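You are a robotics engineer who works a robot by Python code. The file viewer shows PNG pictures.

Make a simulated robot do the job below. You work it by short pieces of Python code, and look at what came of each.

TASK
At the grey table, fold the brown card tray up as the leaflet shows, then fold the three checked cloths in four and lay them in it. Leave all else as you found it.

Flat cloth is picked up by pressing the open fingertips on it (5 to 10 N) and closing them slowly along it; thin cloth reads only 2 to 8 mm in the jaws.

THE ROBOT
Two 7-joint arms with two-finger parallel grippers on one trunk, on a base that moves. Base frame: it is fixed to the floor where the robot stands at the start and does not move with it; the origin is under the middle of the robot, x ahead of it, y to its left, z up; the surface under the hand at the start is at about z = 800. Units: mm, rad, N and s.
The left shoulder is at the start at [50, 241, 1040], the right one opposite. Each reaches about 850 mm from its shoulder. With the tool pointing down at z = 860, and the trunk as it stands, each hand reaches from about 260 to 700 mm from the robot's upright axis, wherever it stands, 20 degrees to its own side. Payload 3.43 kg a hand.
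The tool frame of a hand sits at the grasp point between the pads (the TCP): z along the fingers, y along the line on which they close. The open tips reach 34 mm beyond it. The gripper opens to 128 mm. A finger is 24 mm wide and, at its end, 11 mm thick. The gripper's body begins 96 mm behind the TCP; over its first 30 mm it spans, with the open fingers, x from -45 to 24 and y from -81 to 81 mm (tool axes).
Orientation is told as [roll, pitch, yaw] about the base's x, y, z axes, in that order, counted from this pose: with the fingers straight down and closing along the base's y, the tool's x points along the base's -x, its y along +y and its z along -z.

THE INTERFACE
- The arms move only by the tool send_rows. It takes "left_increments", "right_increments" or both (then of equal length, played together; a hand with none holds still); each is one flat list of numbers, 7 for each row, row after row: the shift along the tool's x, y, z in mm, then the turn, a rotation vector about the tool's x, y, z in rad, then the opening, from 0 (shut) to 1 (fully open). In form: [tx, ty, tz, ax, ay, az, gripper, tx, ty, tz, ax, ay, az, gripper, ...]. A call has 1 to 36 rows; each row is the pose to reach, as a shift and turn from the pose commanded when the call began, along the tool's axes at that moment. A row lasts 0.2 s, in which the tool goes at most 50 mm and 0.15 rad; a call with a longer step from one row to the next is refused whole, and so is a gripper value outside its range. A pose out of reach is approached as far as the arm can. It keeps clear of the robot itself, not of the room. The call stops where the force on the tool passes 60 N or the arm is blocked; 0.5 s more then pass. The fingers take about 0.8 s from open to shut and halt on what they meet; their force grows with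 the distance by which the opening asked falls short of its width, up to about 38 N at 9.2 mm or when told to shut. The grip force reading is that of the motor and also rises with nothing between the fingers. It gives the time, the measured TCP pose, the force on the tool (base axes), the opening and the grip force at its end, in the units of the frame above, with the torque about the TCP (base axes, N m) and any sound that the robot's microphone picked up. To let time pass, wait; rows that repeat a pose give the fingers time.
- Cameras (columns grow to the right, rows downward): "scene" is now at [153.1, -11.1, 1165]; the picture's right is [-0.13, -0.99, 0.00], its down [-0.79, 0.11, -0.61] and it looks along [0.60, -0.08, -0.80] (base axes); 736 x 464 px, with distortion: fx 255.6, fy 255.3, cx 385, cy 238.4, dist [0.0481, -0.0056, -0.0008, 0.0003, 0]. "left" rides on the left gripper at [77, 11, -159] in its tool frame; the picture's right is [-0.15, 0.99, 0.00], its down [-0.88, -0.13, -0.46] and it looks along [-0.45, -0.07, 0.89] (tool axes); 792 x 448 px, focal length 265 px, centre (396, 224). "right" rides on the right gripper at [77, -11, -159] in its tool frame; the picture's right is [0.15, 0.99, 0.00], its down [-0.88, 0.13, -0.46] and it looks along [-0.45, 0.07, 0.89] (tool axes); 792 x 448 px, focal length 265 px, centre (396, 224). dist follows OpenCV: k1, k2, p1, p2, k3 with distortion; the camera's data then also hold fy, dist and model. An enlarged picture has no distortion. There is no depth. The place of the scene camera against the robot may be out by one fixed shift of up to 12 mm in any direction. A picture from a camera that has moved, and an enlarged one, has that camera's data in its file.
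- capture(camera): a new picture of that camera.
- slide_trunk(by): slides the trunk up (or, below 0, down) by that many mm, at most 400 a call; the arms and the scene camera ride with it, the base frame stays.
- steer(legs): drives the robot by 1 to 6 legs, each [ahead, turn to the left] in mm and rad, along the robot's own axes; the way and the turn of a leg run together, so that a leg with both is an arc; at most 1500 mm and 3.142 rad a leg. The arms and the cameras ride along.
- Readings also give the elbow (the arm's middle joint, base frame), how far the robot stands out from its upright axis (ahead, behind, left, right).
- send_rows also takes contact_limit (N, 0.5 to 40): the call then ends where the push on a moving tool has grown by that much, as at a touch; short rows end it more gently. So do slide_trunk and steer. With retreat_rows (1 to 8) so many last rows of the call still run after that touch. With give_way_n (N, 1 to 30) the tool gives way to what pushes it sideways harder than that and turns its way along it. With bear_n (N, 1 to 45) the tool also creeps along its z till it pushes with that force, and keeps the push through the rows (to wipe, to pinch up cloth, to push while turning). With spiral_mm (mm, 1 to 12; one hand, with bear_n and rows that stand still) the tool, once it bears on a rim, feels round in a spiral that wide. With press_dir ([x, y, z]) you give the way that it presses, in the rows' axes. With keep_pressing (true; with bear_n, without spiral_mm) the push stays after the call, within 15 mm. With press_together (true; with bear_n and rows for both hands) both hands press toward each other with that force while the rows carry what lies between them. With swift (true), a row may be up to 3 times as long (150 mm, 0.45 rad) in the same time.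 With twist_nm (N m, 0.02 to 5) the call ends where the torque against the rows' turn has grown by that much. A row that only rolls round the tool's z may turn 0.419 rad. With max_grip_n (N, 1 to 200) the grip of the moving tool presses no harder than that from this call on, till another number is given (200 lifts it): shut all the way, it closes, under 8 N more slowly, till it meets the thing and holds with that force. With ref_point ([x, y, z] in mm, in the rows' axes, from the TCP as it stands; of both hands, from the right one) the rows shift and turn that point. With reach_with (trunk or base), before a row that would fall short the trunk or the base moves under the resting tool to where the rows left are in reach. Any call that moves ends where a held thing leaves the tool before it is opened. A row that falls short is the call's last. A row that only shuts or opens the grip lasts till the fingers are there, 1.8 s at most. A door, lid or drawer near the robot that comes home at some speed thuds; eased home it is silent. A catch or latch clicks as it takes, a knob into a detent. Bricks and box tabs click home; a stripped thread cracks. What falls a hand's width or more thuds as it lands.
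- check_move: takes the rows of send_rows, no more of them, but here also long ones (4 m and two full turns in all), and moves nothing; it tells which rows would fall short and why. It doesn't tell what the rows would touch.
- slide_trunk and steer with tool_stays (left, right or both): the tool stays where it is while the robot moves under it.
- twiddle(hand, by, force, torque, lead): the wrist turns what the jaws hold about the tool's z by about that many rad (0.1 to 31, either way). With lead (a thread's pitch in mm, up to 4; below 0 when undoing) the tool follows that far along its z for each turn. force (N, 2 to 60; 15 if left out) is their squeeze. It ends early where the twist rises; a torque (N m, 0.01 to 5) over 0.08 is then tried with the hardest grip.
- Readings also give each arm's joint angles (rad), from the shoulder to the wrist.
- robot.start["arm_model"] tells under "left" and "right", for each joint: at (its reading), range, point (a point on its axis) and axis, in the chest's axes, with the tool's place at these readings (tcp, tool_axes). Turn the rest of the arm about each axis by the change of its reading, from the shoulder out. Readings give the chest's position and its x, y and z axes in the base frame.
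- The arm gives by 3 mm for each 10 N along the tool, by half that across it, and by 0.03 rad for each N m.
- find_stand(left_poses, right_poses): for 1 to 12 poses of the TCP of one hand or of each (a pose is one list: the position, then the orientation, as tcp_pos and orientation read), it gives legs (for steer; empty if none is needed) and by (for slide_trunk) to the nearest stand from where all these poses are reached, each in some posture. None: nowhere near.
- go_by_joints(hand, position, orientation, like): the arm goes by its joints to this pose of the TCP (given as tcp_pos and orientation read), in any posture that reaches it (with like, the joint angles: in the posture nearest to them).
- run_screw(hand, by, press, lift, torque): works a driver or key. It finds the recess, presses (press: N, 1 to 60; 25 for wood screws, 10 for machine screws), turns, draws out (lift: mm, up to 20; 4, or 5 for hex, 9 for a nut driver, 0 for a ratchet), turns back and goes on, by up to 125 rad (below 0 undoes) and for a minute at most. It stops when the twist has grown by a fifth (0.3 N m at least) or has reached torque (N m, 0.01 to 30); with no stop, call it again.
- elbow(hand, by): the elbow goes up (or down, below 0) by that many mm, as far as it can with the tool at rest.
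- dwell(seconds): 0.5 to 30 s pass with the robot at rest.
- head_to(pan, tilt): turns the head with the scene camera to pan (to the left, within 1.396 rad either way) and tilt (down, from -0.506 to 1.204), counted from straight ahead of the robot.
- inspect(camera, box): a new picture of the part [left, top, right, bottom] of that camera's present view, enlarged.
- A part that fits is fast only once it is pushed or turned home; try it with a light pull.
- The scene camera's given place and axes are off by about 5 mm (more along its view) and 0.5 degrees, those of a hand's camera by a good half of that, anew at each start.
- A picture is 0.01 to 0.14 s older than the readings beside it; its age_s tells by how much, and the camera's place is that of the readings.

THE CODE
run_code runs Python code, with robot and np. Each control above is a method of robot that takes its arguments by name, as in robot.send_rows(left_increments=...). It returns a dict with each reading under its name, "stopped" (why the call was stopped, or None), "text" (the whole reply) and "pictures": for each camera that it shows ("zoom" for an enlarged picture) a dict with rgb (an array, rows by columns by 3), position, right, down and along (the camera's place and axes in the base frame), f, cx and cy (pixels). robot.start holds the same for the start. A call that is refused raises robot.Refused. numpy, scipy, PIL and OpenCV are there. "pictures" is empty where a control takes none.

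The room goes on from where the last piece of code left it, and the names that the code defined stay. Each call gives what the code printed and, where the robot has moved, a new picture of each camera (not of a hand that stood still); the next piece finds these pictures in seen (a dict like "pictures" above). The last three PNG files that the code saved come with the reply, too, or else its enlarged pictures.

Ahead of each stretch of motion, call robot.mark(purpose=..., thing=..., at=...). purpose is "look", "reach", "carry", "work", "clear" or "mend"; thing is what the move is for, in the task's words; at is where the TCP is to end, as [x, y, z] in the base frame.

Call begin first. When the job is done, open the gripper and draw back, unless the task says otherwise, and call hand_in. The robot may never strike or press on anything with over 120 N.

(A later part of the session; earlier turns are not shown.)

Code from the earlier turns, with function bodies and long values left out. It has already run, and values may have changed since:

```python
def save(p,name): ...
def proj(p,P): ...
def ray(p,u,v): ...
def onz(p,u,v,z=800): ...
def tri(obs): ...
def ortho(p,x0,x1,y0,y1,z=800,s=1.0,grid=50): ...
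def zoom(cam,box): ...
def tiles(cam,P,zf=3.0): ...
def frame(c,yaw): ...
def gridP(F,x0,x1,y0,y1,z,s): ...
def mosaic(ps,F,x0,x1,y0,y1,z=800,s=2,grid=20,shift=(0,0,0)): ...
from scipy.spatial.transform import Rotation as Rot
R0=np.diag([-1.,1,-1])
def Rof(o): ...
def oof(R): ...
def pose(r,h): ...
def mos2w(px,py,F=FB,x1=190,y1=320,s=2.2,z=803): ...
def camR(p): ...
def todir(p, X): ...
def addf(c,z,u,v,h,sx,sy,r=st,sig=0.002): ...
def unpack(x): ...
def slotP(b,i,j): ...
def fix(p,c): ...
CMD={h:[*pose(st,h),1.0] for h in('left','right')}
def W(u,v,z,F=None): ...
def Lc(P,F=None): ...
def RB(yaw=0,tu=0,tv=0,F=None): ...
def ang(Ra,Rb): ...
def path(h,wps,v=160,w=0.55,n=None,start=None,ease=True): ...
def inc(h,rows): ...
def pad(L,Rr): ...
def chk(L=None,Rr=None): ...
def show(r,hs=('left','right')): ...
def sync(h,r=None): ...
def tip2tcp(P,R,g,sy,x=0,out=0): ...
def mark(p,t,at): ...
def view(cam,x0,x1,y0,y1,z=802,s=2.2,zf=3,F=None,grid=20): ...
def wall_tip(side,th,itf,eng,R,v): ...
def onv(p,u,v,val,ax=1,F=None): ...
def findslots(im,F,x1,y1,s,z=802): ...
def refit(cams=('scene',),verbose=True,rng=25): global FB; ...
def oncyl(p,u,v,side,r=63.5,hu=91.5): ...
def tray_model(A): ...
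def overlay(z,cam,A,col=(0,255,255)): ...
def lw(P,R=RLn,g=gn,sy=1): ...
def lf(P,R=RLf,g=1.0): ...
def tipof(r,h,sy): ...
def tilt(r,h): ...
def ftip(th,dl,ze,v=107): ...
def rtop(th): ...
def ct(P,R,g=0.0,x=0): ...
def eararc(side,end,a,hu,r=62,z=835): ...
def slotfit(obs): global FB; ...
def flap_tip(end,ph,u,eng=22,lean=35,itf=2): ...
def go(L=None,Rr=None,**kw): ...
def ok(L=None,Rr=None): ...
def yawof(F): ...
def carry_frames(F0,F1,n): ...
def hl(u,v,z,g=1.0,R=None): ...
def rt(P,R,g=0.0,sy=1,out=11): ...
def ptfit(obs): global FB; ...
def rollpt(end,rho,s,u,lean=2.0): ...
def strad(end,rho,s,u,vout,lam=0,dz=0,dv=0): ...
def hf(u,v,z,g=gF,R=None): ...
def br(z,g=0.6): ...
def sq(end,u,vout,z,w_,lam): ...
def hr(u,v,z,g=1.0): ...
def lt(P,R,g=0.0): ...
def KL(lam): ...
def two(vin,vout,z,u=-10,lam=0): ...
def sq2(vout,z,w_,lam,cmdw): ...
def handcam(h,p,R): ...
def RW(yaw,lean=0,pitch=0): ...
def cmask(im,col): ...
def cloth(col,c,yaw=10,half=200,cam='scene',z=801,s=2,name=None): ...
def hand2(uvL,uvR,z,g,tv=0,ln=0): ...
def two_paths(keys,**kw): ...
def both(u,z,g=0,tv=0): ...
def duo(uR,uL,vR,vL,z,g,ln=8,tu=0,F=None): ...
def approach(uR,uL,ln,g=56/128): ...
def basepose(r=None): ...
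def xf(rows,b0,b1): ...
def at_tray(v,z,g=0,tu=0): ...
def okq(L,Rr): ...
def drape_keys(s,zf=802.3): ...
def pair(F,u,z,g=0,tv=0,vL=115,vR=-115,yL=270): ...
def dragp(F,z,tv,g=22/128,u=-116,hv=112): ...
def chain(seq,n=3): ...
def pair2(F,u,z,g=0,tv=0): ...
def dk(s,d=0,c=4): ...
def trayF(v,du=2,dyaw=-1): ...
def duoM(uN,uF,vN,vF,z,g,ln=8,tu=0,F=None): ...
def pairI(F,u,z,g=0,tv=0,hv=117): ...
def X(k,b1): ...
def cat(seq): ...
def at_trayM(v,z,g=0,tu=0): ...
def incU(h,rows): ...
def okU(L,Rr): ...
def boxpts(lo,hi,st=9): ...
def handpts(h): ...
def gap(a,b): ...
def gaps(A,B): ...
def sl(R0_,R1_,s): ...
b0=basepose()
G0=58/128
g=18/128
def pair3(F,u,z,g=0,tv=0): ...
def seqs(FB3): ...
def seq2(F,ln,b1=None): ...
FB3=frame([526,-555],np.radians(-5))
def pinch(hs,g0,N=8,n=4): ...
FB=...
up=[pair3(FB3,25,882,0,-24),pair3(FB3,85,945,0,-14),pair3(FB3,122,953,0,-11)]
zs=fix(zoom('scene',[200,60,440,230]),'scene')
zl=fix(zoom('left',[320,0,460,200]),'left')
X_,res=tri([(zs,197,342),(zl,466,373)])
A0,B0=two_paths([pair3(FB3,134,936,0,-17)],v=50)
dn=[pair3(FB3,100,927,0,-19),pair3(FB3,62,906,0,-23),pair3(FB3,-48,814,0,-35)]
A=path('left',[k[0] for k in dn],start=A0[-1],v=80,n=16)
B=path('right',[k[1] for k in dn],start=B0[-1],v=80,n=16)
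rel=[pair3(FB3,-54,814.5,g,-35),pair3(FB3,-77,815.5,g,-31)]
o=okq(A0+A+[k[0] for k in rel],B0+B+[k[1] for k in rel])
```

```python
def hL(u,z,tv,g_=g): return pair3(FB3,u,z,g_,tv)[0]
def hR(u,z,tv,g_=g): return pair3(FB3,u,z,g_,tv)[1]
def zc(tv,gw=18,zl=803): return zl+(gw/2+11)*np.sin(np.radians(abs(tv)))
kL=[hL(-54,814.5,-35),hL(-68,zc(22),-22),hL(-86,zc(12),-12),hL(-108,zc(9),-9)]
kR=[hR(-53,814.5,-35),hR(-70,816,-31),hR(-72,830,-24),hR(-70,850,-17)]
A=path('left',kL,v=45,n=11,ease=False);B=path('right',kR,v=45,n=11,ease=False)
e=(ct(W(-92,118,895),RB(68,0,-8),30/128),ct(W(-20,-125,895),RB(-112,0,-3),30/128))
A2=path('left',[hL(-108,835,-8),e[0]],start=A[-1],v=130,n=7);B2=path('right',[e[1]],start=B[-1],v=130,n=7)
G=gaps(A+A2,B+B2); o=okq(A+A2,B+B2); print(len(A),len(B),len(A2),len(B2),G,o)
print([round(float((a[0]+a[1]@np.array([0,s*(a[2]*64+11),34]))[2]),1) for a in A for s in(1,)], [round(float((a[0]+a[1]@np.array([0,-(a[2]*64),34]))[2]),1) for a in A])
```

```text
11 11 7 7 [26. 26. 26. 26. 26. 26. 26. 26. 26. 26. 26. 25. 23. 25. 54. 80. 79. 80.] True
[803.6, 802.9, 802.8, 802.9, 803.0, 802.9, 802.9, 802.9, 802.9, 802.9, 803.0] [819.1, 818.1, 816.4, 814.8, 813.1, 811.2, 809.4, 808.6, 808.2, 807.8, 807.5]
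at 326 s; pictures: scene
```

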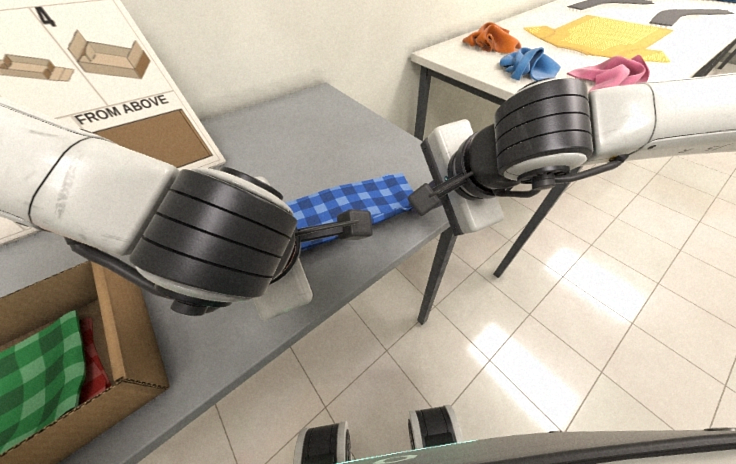

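```python
mark('clear','blue checked cloth',e[0][0])
r=go(A+A2,B+B2)
save(view('left',-140,160,-200,200,803,2.2),'vl.png');save(view('right',-140,160,-200,200,803,2.2),'vr.png');save(zoom('scene',[240,160,460,300]),'z1.png')
```

```text
left pos [ 439.2 -429.1  929.7] loc [-97.4 117.9 929.7] err [-0.7 -0.1  1. ] 0.004 F [-0.1  0.5 -1.9] T [-0.03, 0.02, -0.35] w 30.0 g 0.1 q [2.066, 0.548, -1.641, 2.103, -1.243, 1.564, -0.103]
right pos [ 492.7 -676.6  929.3] loc [ -22.6 -124.   929.3] err [-0.7  1.   0.3] 0.004 F [-0.5 -0.1 -1.1] T [-0.05, 0.0, -0.05] w 27.9 g 0.1 q [1.866, 0.461, -1.593, 1.494, -1.346, 1.66, -0.459]
stopped: None | left joints allow a turn about the tool's z of: [2.967, -3.84] / right joints allow a turn about the tool's z of: [3.84, -2.443] / stops so far: 1, the hardest at 71 N t 330.0
at 330 s; pictures: scene, right, left, vl.png, vr.png, z1.png
```

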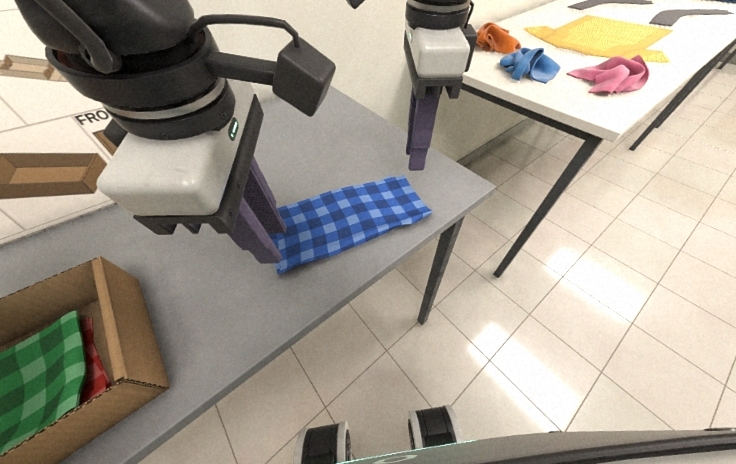

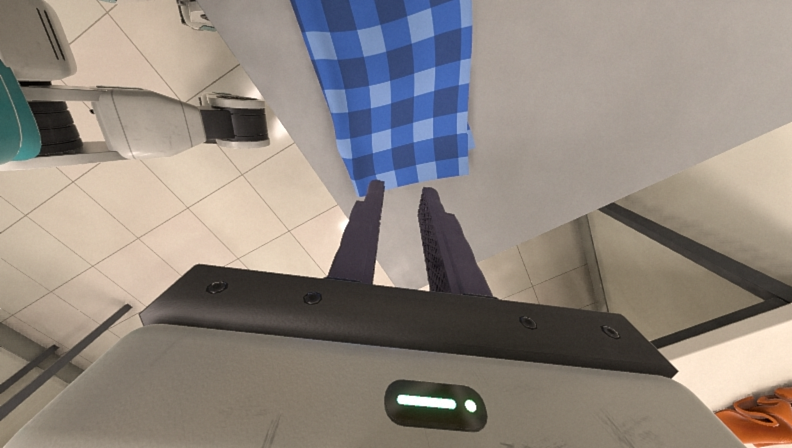

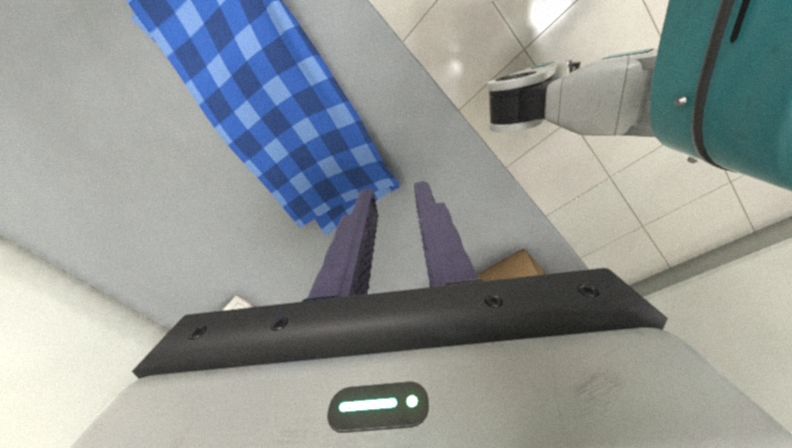

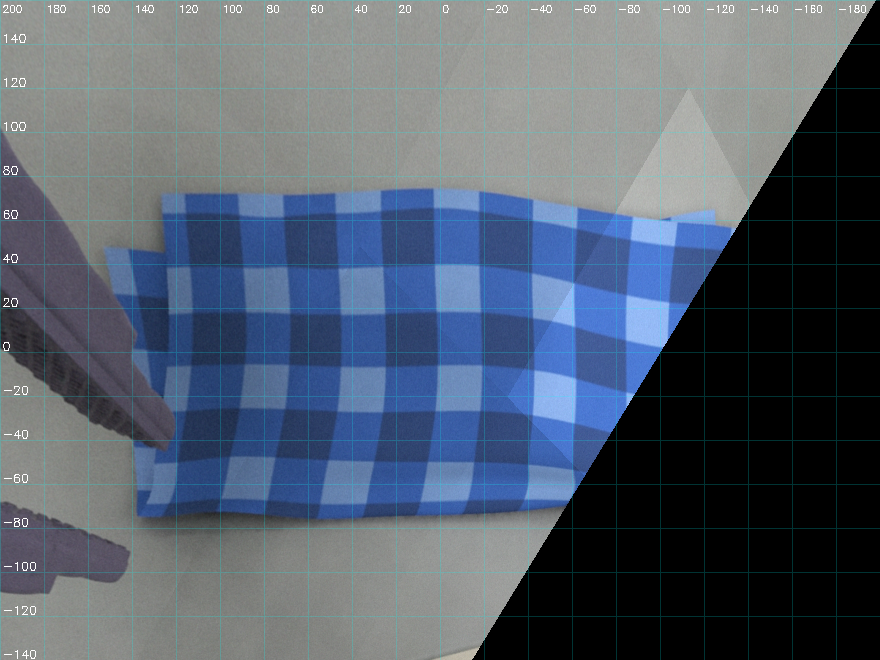

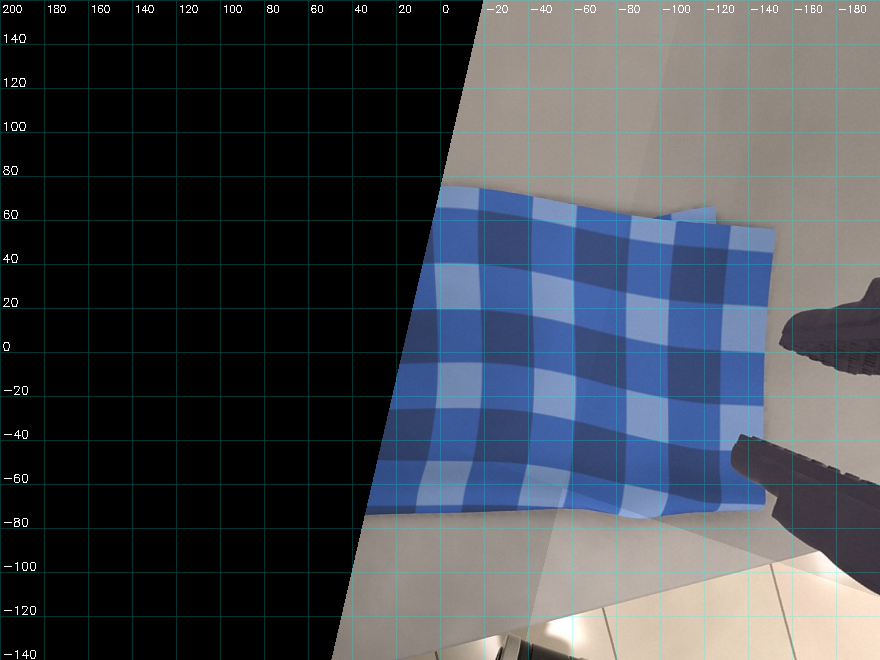

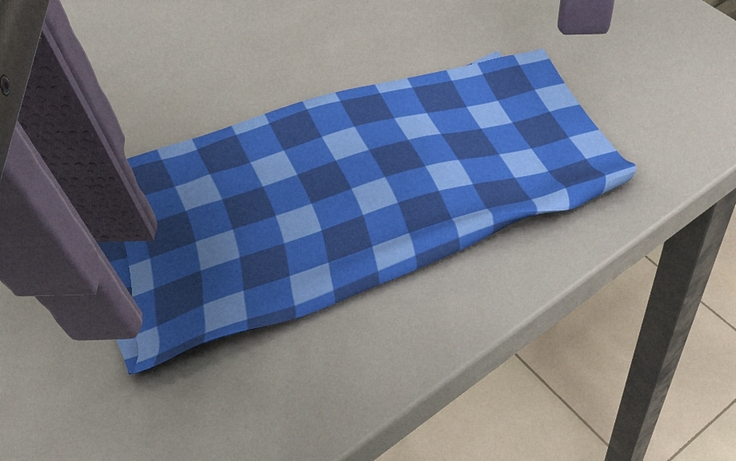

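```python
def Rl_(yaw,l,tu,F=None):
    F=F or FB; return F[1]@Rot.from_euler('yx',[l,tu],degrees=True).as_matrix()@Rot.from_euler('z',yaw,degrees=True).as_matrix()@R0
def fixp(uL,vL,z,lR,tR,lL,tL,gg=0): return ct(W(uL,vL,z),Rl_(0,-lL,tL),gg),ct(W(36,143,z),Rl_(-180,lR,tR),gg)
FB4=frame(W(-3,0,0,FB3),np.radians(-5))
for hd in(None,-.25):
  for lR,tR,lL,tL in[(8,0,8,0),(5,6,11,0),(3,8,13,0),(0,6,16,0),(4,12,12,0)]:
    m1=(ct(W(-95,120,885),RB(35,0,-9),.1),ct(W(40,-40,885),RB(-150,0,3),.1))
    m2=(ct(W(-70,118,850),Rl_(5,-lL,tL),0),ct(W(45,100,855),Rl_(-176,lR,tR),0))
    seq=[m1,m2,fixp(-38,114,803,lR,tR,lL,tL),fixp(-68,116,803,lR,tR,lL,tL),fixp(-68,116,835,lR,tR,lL,tL),duoM(-50,42,0,0,835,G0,8,0,FB4),duoM(-48,38,0,0,804,G0,8,0,FB4)]
    G=gaps(*chain(seq,3))
    if hd is not None: seq=[X(k,np.r_[b0[:2],hd]) for k in seq]
    o=okU(*cat(seq)); print(hd,(lR,tR,lL,tL),G.min(),G.argmin(),o if o is True else o[:110])
save(zoom('left',[280,150,420,240]),'z1.png');save(zoom('scene',[250,200,330,285]),'z2.png')
```

```text
None (8, 0, 8, 0) 18.0 8 right hand would fall short: row 2, 3, 4, 5, 6 (row 2: the arm would meet the robot's body; short by 48.0 mm a
None (5, 6, 11, 0) 19.0 8 right hand would fall short: row 2, 3, 4, 5 (row 2: the arm would meet the robot's body; short by 7.0 mm and 0
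None (3, 8, 13, 0) 19.0 8 right hand would fall short: row 3, 4, 5 (row 3: the arm would meet the robot's body; short by 16.0 mm and 0.0
None (0, 6, 16, 0) 19.0 8 right hand would fall short: row 5 (row 5: the arm would meet the robot's body; short by 17.0 mm and 0.0 rad; 
None (4, 12, 12, 0) 18.0 8 True
-0.25 (8, 0, 8, 0) 18.0 8 True
-0.25 (5, 6, 11, 0) 19.0 8 True
-0.25 (3, 8, 13, 0) 19.0 8 True
-0.25 (0, 6, 16, 0) 19.0 8 True
-0.25 (4, 12, 12, 0) 18.0 8 True
at 330 s; pictures: scene, z1.png, z2.png
```

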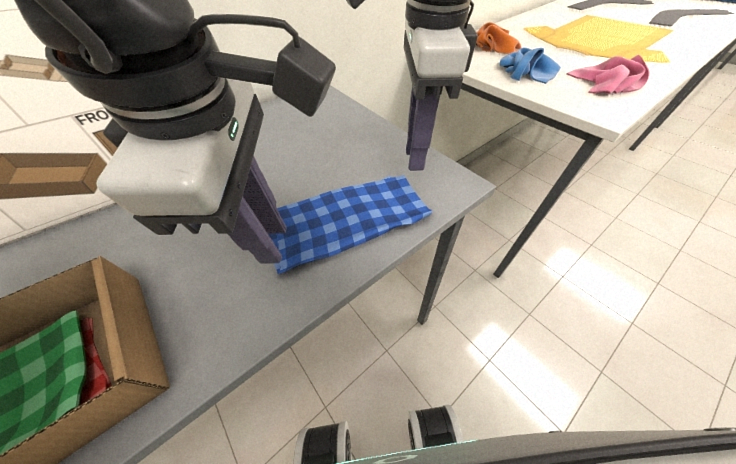

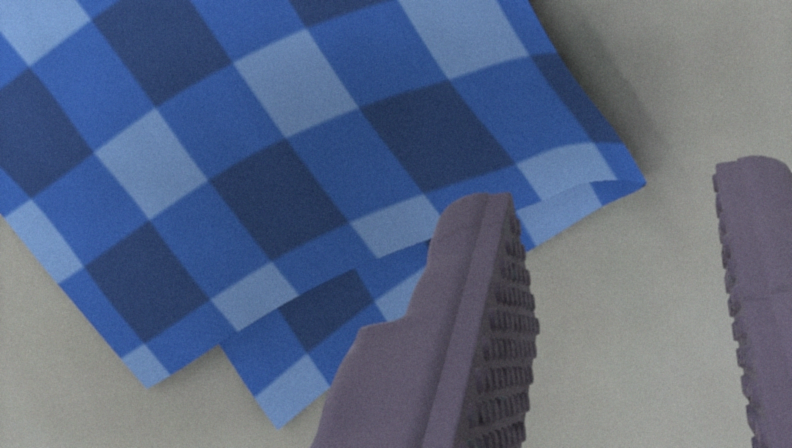

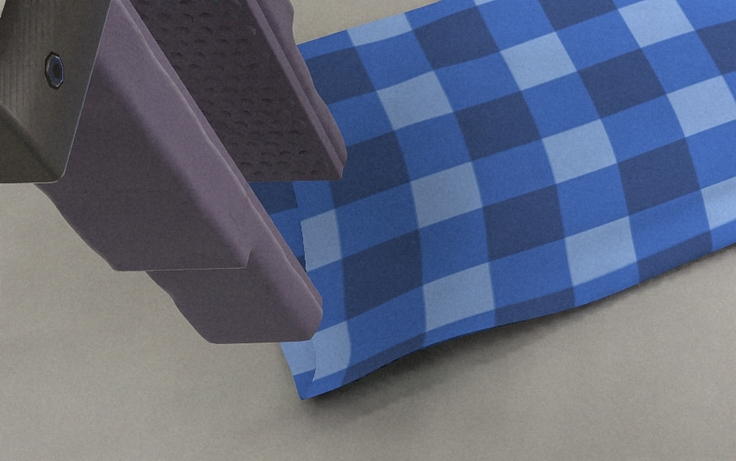

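```python
mark('mend','blue checked cloth',W(28,142,837))
r=robot.steer(legs=[[0,0.17]],tool_stays='both'); LAST=r; sync('left');sync('right'); print(basepose(),r['stopped']); b0=basepose()
lR,lL=6,15
def fixp(uL,vL,z,gg=0,zR=None): return ct(W(uL,vL,z),Rl_(0,-lL,0),gg),ct(W(27,142,zR or z),Rl_(-180,lR,0),gg)
m1=(ct(W(-95,120,880),RB(32,0,-10),.1),ct(W(40,-45,885),RB(-152,0,3),.1))
m2=(ct(W(-68,116,845),Rl_(4,-lL,0),0),ct(W(42,100,850),Rl_(-177,lR,0),0))
A,B=two_paths([m1,m2,fixp(-44,112,816)],v=140)
G=gaps(A,B); print(G,okq(A+[fixp(-42,112,803)[0],fixp(-70,115,803)[0]],B+[fixp(-42,112,803)[1]]*2))
save(view('left',-110,110,-20,200,803,3),'vl.png')
```

```text
[  72.9   -381.4     -0.236] None
[82. 91. 94. 83. 83. 77. 66. 56. 69. 70. 68. 67. 55. 35. 28.] True
at 332 s; pictures: scene, vl.png
```

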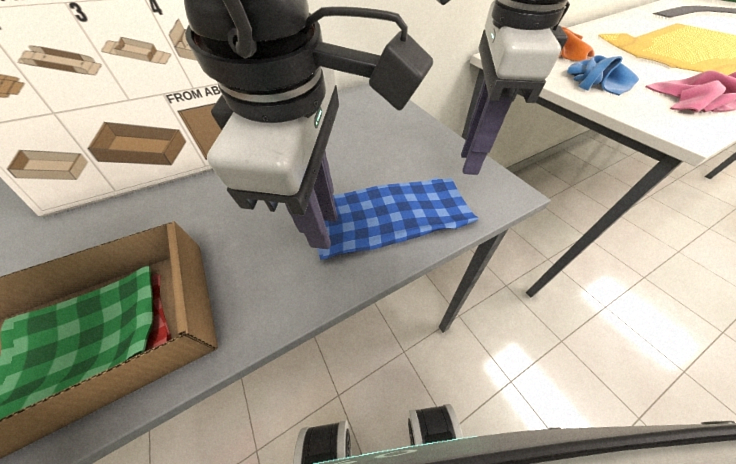

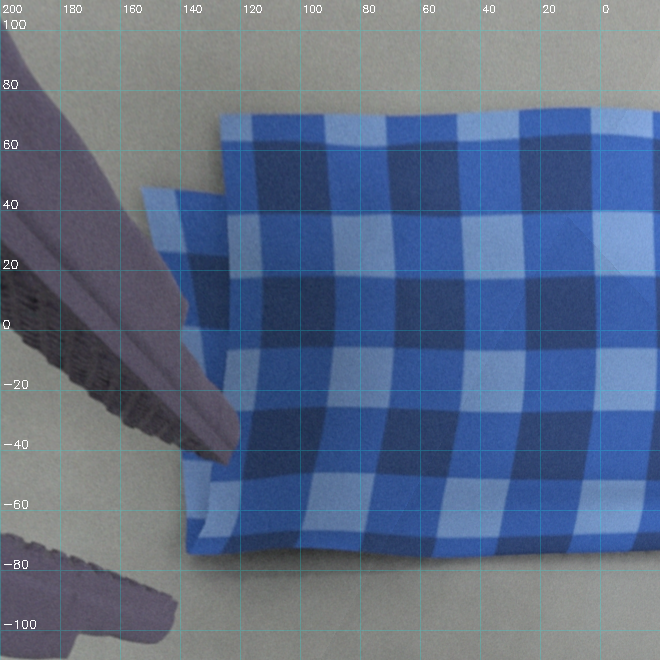

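```python
def fixp(uL,vL,z,gg=0,zR=None): return ct(W(uL,vL,z),Rl_(0,-lL,0),gg),ct(W(27,146,zR or z),Rl_(-180,lR,0),gg)
m2=(ct(W(-66,116,845),Rl_(4,-lL,0),0),ct(W(42,105,850),Rl_(-177,lR,0),0))
A,B=two_paths([m1,m2,fixp(-43,114,812,0,809)],v=140)
G=gaps(A,B); print(G)
if G.min()>22 and ok(A,B):
    r=go(A,B)
    save(view('left',-110,110,20,220,803,3),'vl.png');save(view('right',-110,110,20,220,803,3),'vr.png');save(zoom('scene',[270,170,400,280]),'z2.png')
```

```text
[82. 90. 96. 84. 83. 79. 70. 58. 60. 68. 73. 65. 64. 51. 34. 27.]
left pos [ 483.8 -437.5  844.8] loc [-52.3 113.4 844.8] err [-0.5 -0.6 -0. ] 0.002 F [-1.8 -1.  -0.8] T [0.16, -0.3, -0.05] w 0.0 g 29.4 q [1.831, 0.344, -1.714, 1.977, -1.625, 1.478, -1.36]
right pos [ 569.4 -411.9  842.6] loc [ 30.8 146.3 842.6] err [ 0.2  0.3 -0.2] 0.002 F [1.1 0.1 1.7] T [-0.19, 0.03, -0.03] w 0.0 g 29.5 q [1.735, -0.188, -1.723, 0.883, -1.25, 1.6, 0.906]
stopped: None | left joints allow a turn about the tool's z of: [1.571, -4.363] / right joints allow a turn about the tool's z of: [2.094, -3.84] / stops so far: 1, the hardest at 71 N t 335.9
at 336 s; pictures: scene, right, left, vl.png, vr.png, z2.png
```

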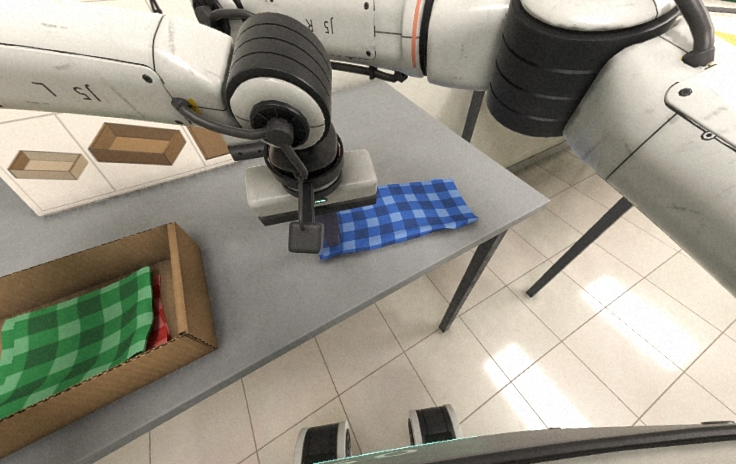

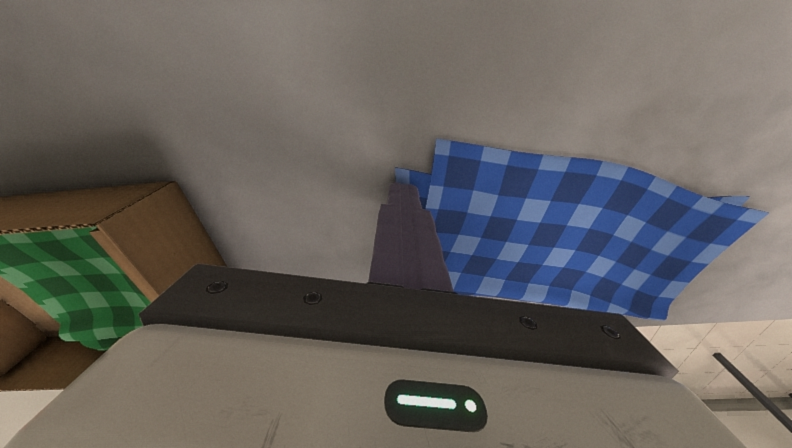

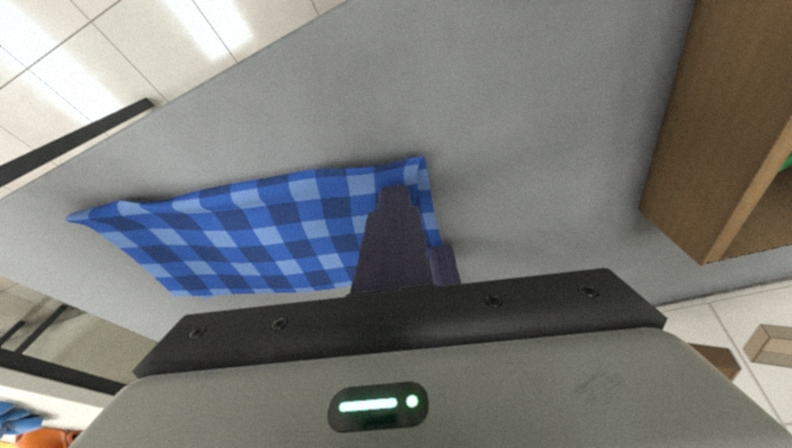

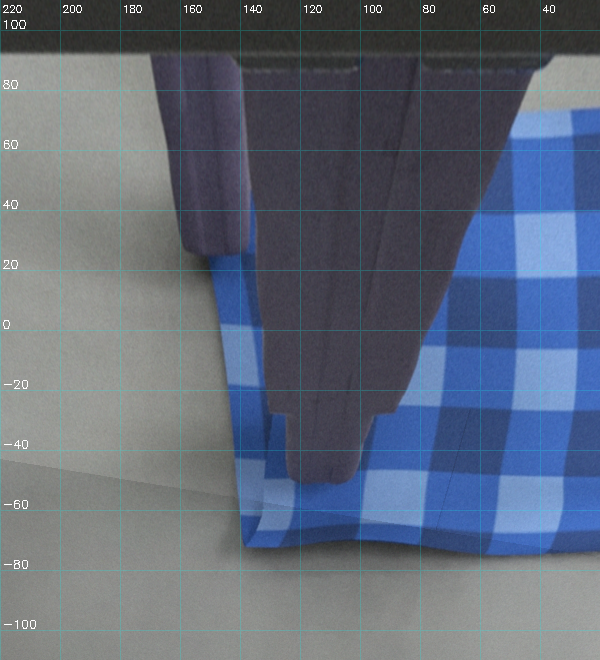

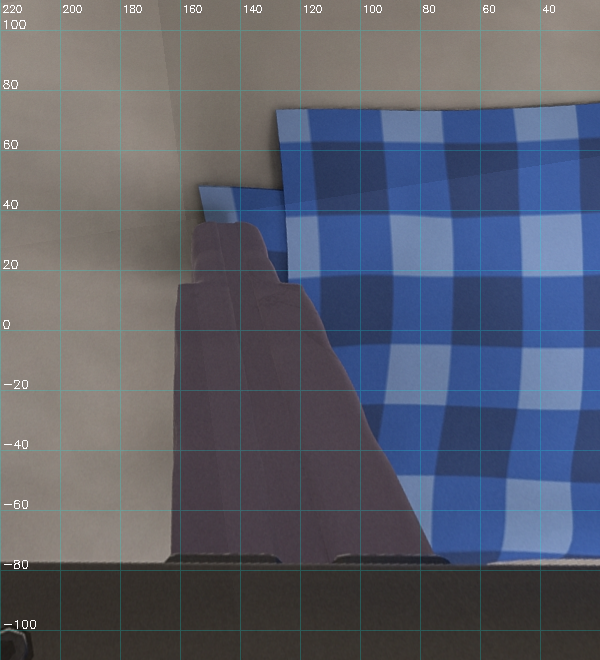

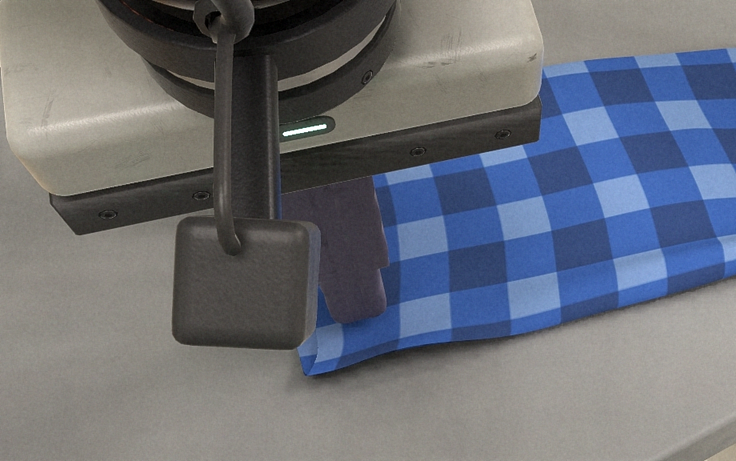

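```python
b=ct(W(28,144,803),Rl_(-180,lR,0),0)
r=go(None,path('right',[b],n=2)+[b],bear_n=8,keep_pressing=True)
a0=ct(W(-41,114,806.5),Rl_(0,-lL,0),0); a1=ct(W(-69,116,806.5),Rl_(0,-lL,0),0)
r=go(path('left',[a0],n=2)+[a0]+path('left',[a1],start=a0,n=6),None,bear_n=3); show(r)
save(view('left',-110,110,-20,200,803,3),'vl.png');save(view('right',-110,110,-180,200,803,2.2),'vr.png');save(zoom('scene',[290,160,500,280]),'z2.png')
```

```text
right pos [ 569.2 -413.3  835.9] loc [ 30.7 144.9 835.9] err [0. 0. 0.] 0.000 F [1.5 0.9 8.1] T [-0.04, 0.06, 0.09] w 0.0 g 29.1 q [1.723, -0.18, -1.728, 0.897, -1.257, 1.585, 0.908]
stopped: None | right joints allow a turn about the tool's z of: [2.094, -3.84] / stops so far: 1, the hardest at 71 N t 336.6
left pos [ 462.5 -434.   837.9] loc [-73.8 115.  837.9] err [0. 0. 0.] 0.000 F [ 4.2 -1.4  7.8] T [0.33, -0.29, -0.22] w 0.0 g 29.8 q [1.826, 0.335, -1.719, 2.054, -1.651, 1.482, -1.269]
stopped: None | left joints allow a turn about the tool's z of: [1.745, -4.363] / stops so far: 1, the hardest at 71 N t 338.9
left pos [ 462.5 -434.   837.9] loc [-73.8 115.  837.9] err [0. 0. 0.] 0.000 F [ 4.2 -1.4  7.8] T [0.33, -0.29, -0.22] w 0.0 g 29.8 q [1.826, 0.335, -1.719, 2.054, -1.651, 1.482, -1.269]
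right pos [ 568.7 -413.8  835.9] loc [ 30.2 144.4 835.9] err [-0.5 -0.5  0. ] 0.003 F [-1.4 -0.6  8.2] T [0.02, 0.15, 0.04] w 0.0 g 29.7 q [1.723, -0.18, -1.728, 0.895, -1.255, 1.588, 0.906]
stopped: None | left joints allow a turn about the tool's z of: [1.745, -4.363] / stops so far: 1, the hardest at 71 N t 338.9
at 339 s; pictures: scene, right, left, vl.png, vr.png, z2.png
```

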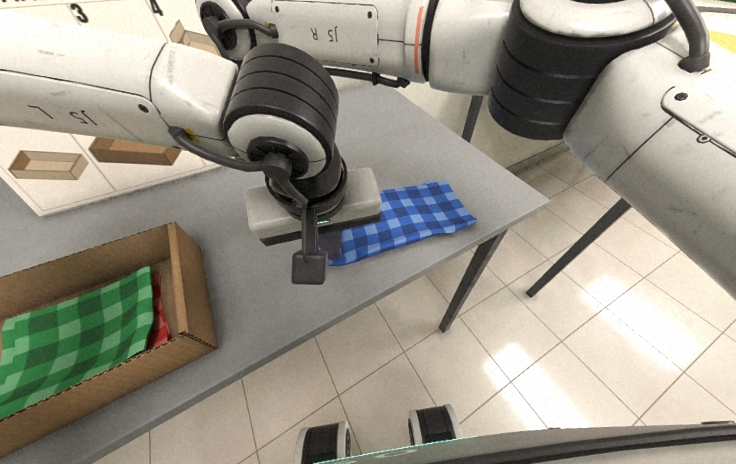

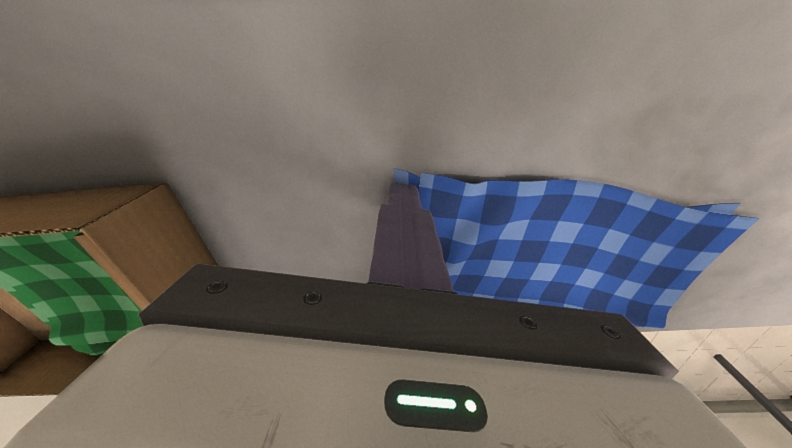

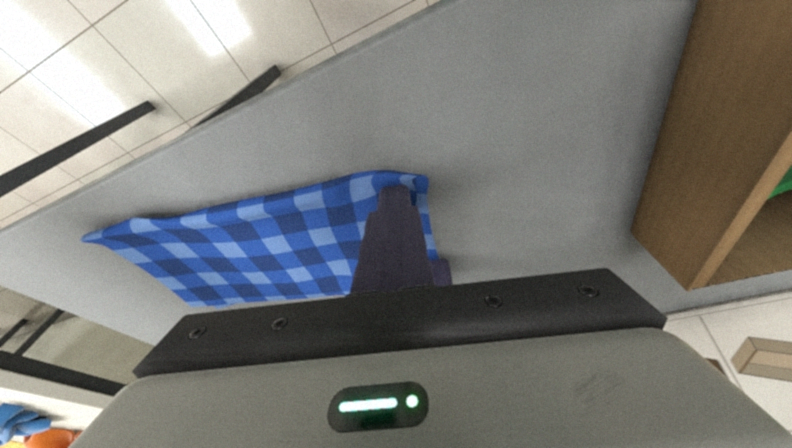

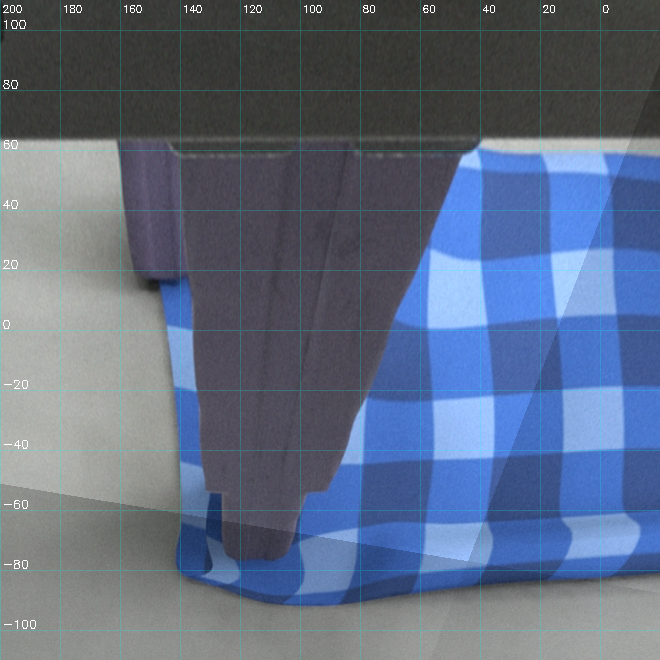

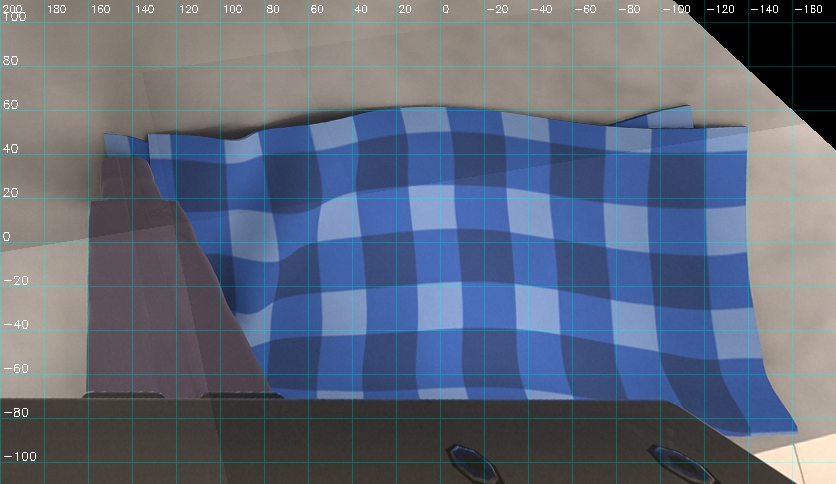

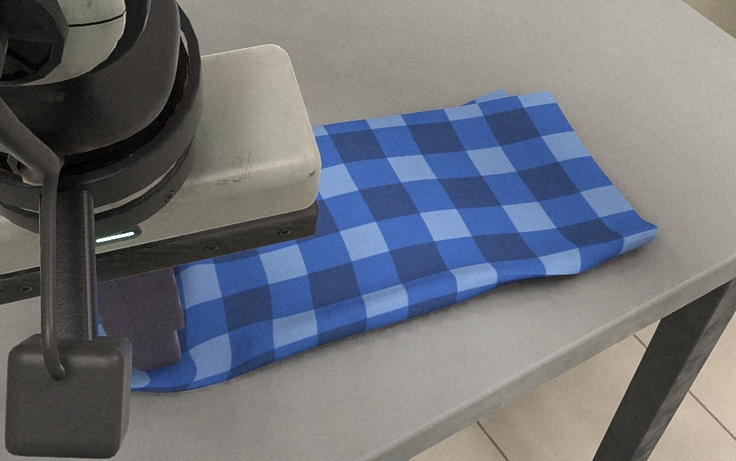

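```python
CMD['left'][0]=CMD['left'][0]+FB[1]@np.array([-4,0,-4.]); CMD['right'][0]=CMD['right'][0]+[0,0,-4.]
G0=60/128
k1=(ct(W(-68,114,832),Rl_(0,-lL,0),.1),ct(W(30,143,832),Rl_(-180,lR,0),.1))
A,B=two_paths([k1,duoM(-58,40,6,8,848,G0,9)],v=110)
G=gaps(A,B); print(G)
if G.min()>22 and ok(A,B):
    mark('reach','blue checked cloth',A[-1][0]); r=go(A,B); sync('left');sync('right')
    save(view('left',-110,110,-180,180,803,2.4),'vl.png');save(view('right',-110,110,-180,180,803,2.4),'vr.png');save(zoom('scene',[290,160,500,280]),'z2.png')
```

```text
[55. 55. 54. 53. 51. 50. 48. 48. 47.]
left pos [ 465.1 -543.   881.7] loc [-61.7   6.6 881.7] err [1.7 0.5 0.1] 0.011 F [-1.8  1.7 -1.8] T [-0.25, -0.31, -0.32] w 60.3 g 0.1 q [1.833, 0.012, -1.607, 1.546, -1.454, 1.562, -1.468]
right pos [ 571.7 -552.1  882.7] loc [ 45.3   6.9 882.7] err [-0.1 -1.1  1.1] 0.007 F [-0.4  2.   1.8] T [-0.52, 0.09, 0.07] w 60.9 g 0.1 q [1.787, 0.14, -1.698, 1.023, -1.227, 1.719, 0.733]
stopped: None | left joints allow a turn about the tool's z of: [1.396, -4.538] / right joints allow a turn about the tool's z of: [2.443, -3.665] / stops so far: 1, the hardest at 71 N t 341.4
at 341 s; pictures: scene, right, left, vl.png, vr.png, z2.png
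```

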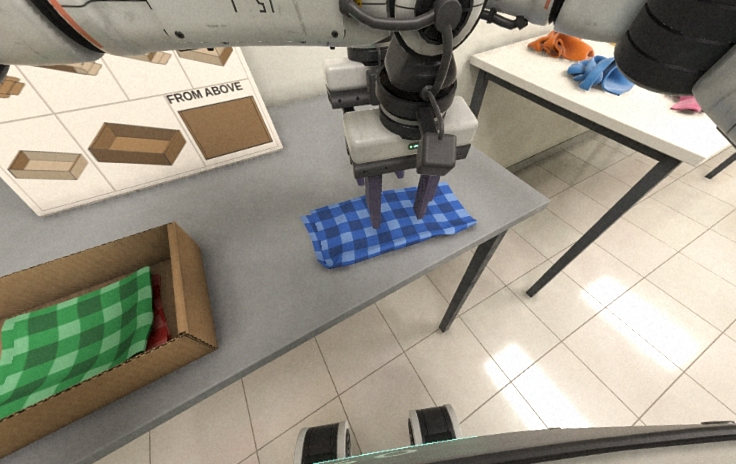

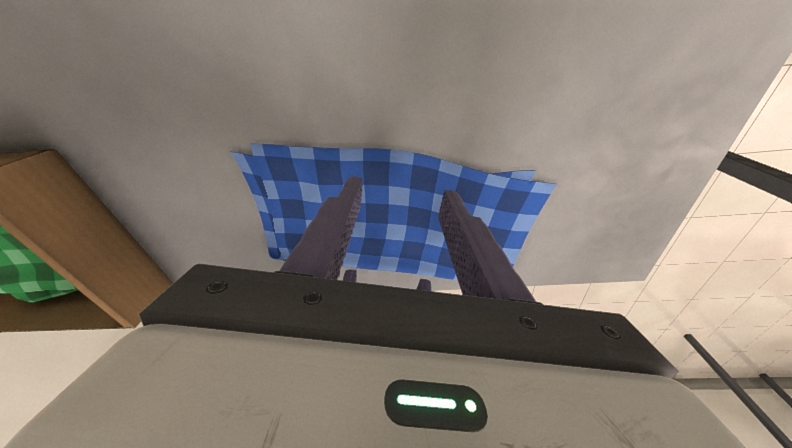

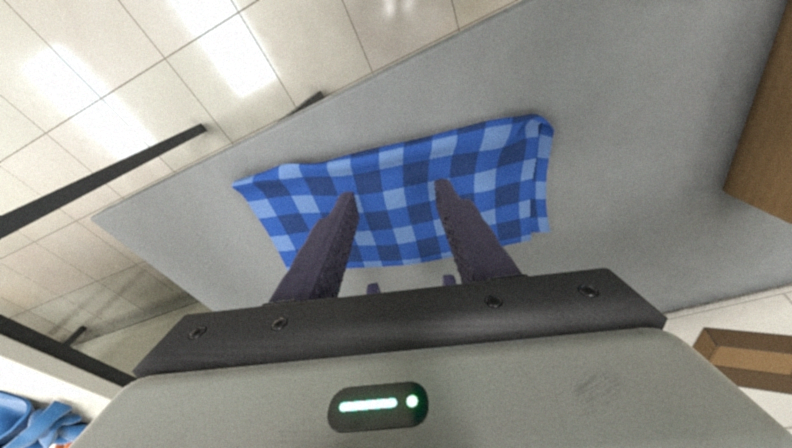

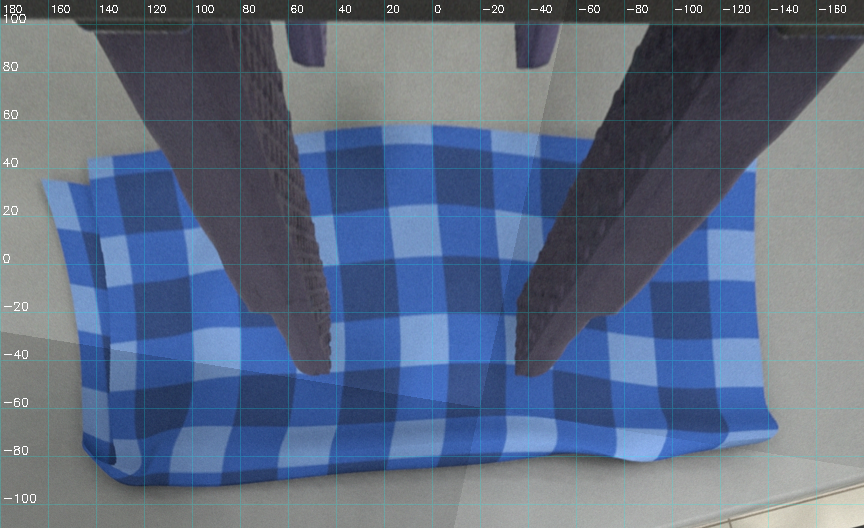

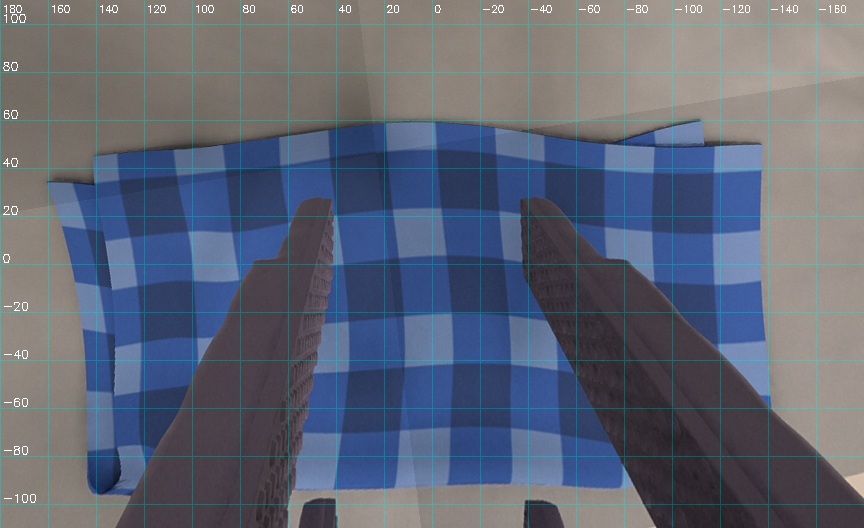

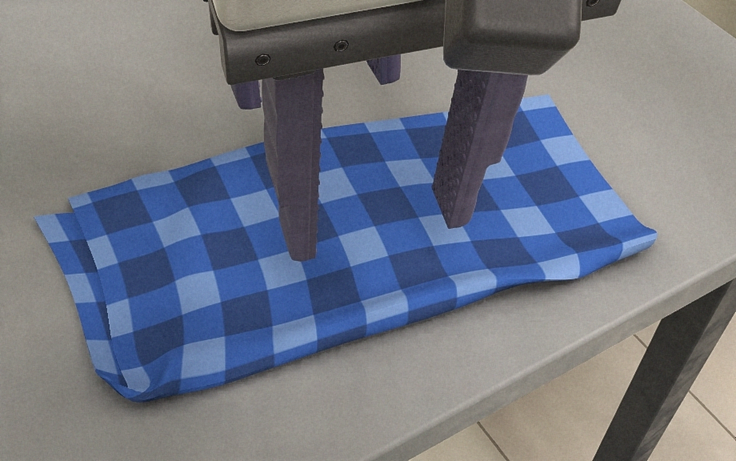

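```python
FB4=frame(W(-14,8,0,FB3),np.radians(-0.5)); FB=FB4; UN,UF,LN=-45,38,9
def dm(z,g=0,F=None,tu=0): return duoM(UN,UF,0,0,z,g,LN,tu,F or FB4)
A,B=two_paths([dm(807,G0)],v=90)
F1=frame(FB4[0][:2]+[-4,0],np.radians(-5));F2=frame(FB4[0][:2]+[-26,-2],np.radians(-24))
lift=[dm(868),dm(935,0,F1),dm(1003,0,F2)]
print(gaps(A,B),okU(*cat([(A[-1],B[-1])]+lift)))
def at_trayM(v,z,g=0,tu=0): return dm(z,g,trayF(v,0,0),tu)
dr=[at_trayM(-68,1000),at_trayM(-84,965,0,-5),at_trayM(-103,935,0,-15),at_trayM(-32,900,0,-24),at_trayM(44,838,0,-29),at_trayM(68,840,g,-25),at_trayM(68,910,g,-10)]
for ht in(.85,.9,.95,1.0,1.05):
    print(ht,okU(*cat([(A[-1],B[-1])]+lift+[X(k,np.r_[b0[:2],ht]) for k in dr])))
if ok(A,B):
    r=go(A,B)
    mark('work','blue checked cloth',A[-1][0]); r=pinch(('left','right'),G0,8,5)
    save(view('right',-20,110,-160,160,803,3),'vr.png');save(view('left',-110,20,-160,160,803,3),'vl.png'); save(zoom('right',[350,150,460,212]),'z1.png')
```

```text
[43. 38. 34. 32.] True
0.85 right hand would fall short: row 9, 10 (row 9: joint 6 at its end (1 is at the shoulder); short by 7.0 mm and 0.0 rad; another posture of the arm reac
0.9 True
0.95 True
1.0 left hand would fall short: row 5 (row 5: the arm would meet the robot's body; short by 10.0 mm and 0.052 rad; another posture of the arm reaches the 
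1.05 left hand would fall short: row 5, 6 (row 5: the arm would meet the robot's body; short by 29.0 mm and 0.14 rad; the last pose is in reach with the tr
left pos [ 462.6 -545.4  839.9] loc [-50.2  -0.  839.9] err [ 0.2 -0.  -0.7] 0.005 F [-1.   1.1 -0.4] T [-0.48, -0.01, 0.04] w 60.3 g 0.0 q [1.775, -0.007, -1.672, 1.562, -1.515, 1.506, -1.349]
right pos [ 556.5 -546.9  840.2] loc [ 43.8  -0.7 840.2] err [ 0.4 -0.7 -0.4] 0.008 F [1.3 0.3 2.1] T [-0.16, 0.36, 0.0] w 60.9 g 0.0 q [1.733, 0.176, -1.726, 1.157, -1.272, 1.641, 0.742]
stopped: None | left joints allow a turn about the tool's z of: [1.571, -4.363] / right joints allow a turn about the tool's z of: [2.618, -3.665] / stops so far: 1, the hardest at 71 N t 342.7
left pos [ 464.  -544.7  837.3] loc [-48.8   0.7 837.3] err [0. 0. 0.] 0.000 F [1.5 1.8 8.2] T [0.01, 0.18, -0.07] w 3.6 g 7.6 q [1.77, -0.005, -1.677, 1.564, -1.527, 1.501, -1.349]
right pos [ 555.1 -545.2  838.2] loc [ 42.3   1.  838.2] err [0. 0. 0.] 0.000 F [-0.9  1.4  7.2] T [-0.14, 0.14, -0.04] w 3.6 g 38.2 q [1.728, 0.183, -1.724, 1.173, -1.279, 1.628, 0.745]
stopped: None | left joints allow a turn about the tool's z of: [1.571, -4.363] / right joints allow a turn about the tool's z of: [2.269, -3.665] / stops so far: 1, the hardest at 71 N t 351.2
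at 351 s; pictures: scene, right, left, vr.png, vl.png, z1.png
```

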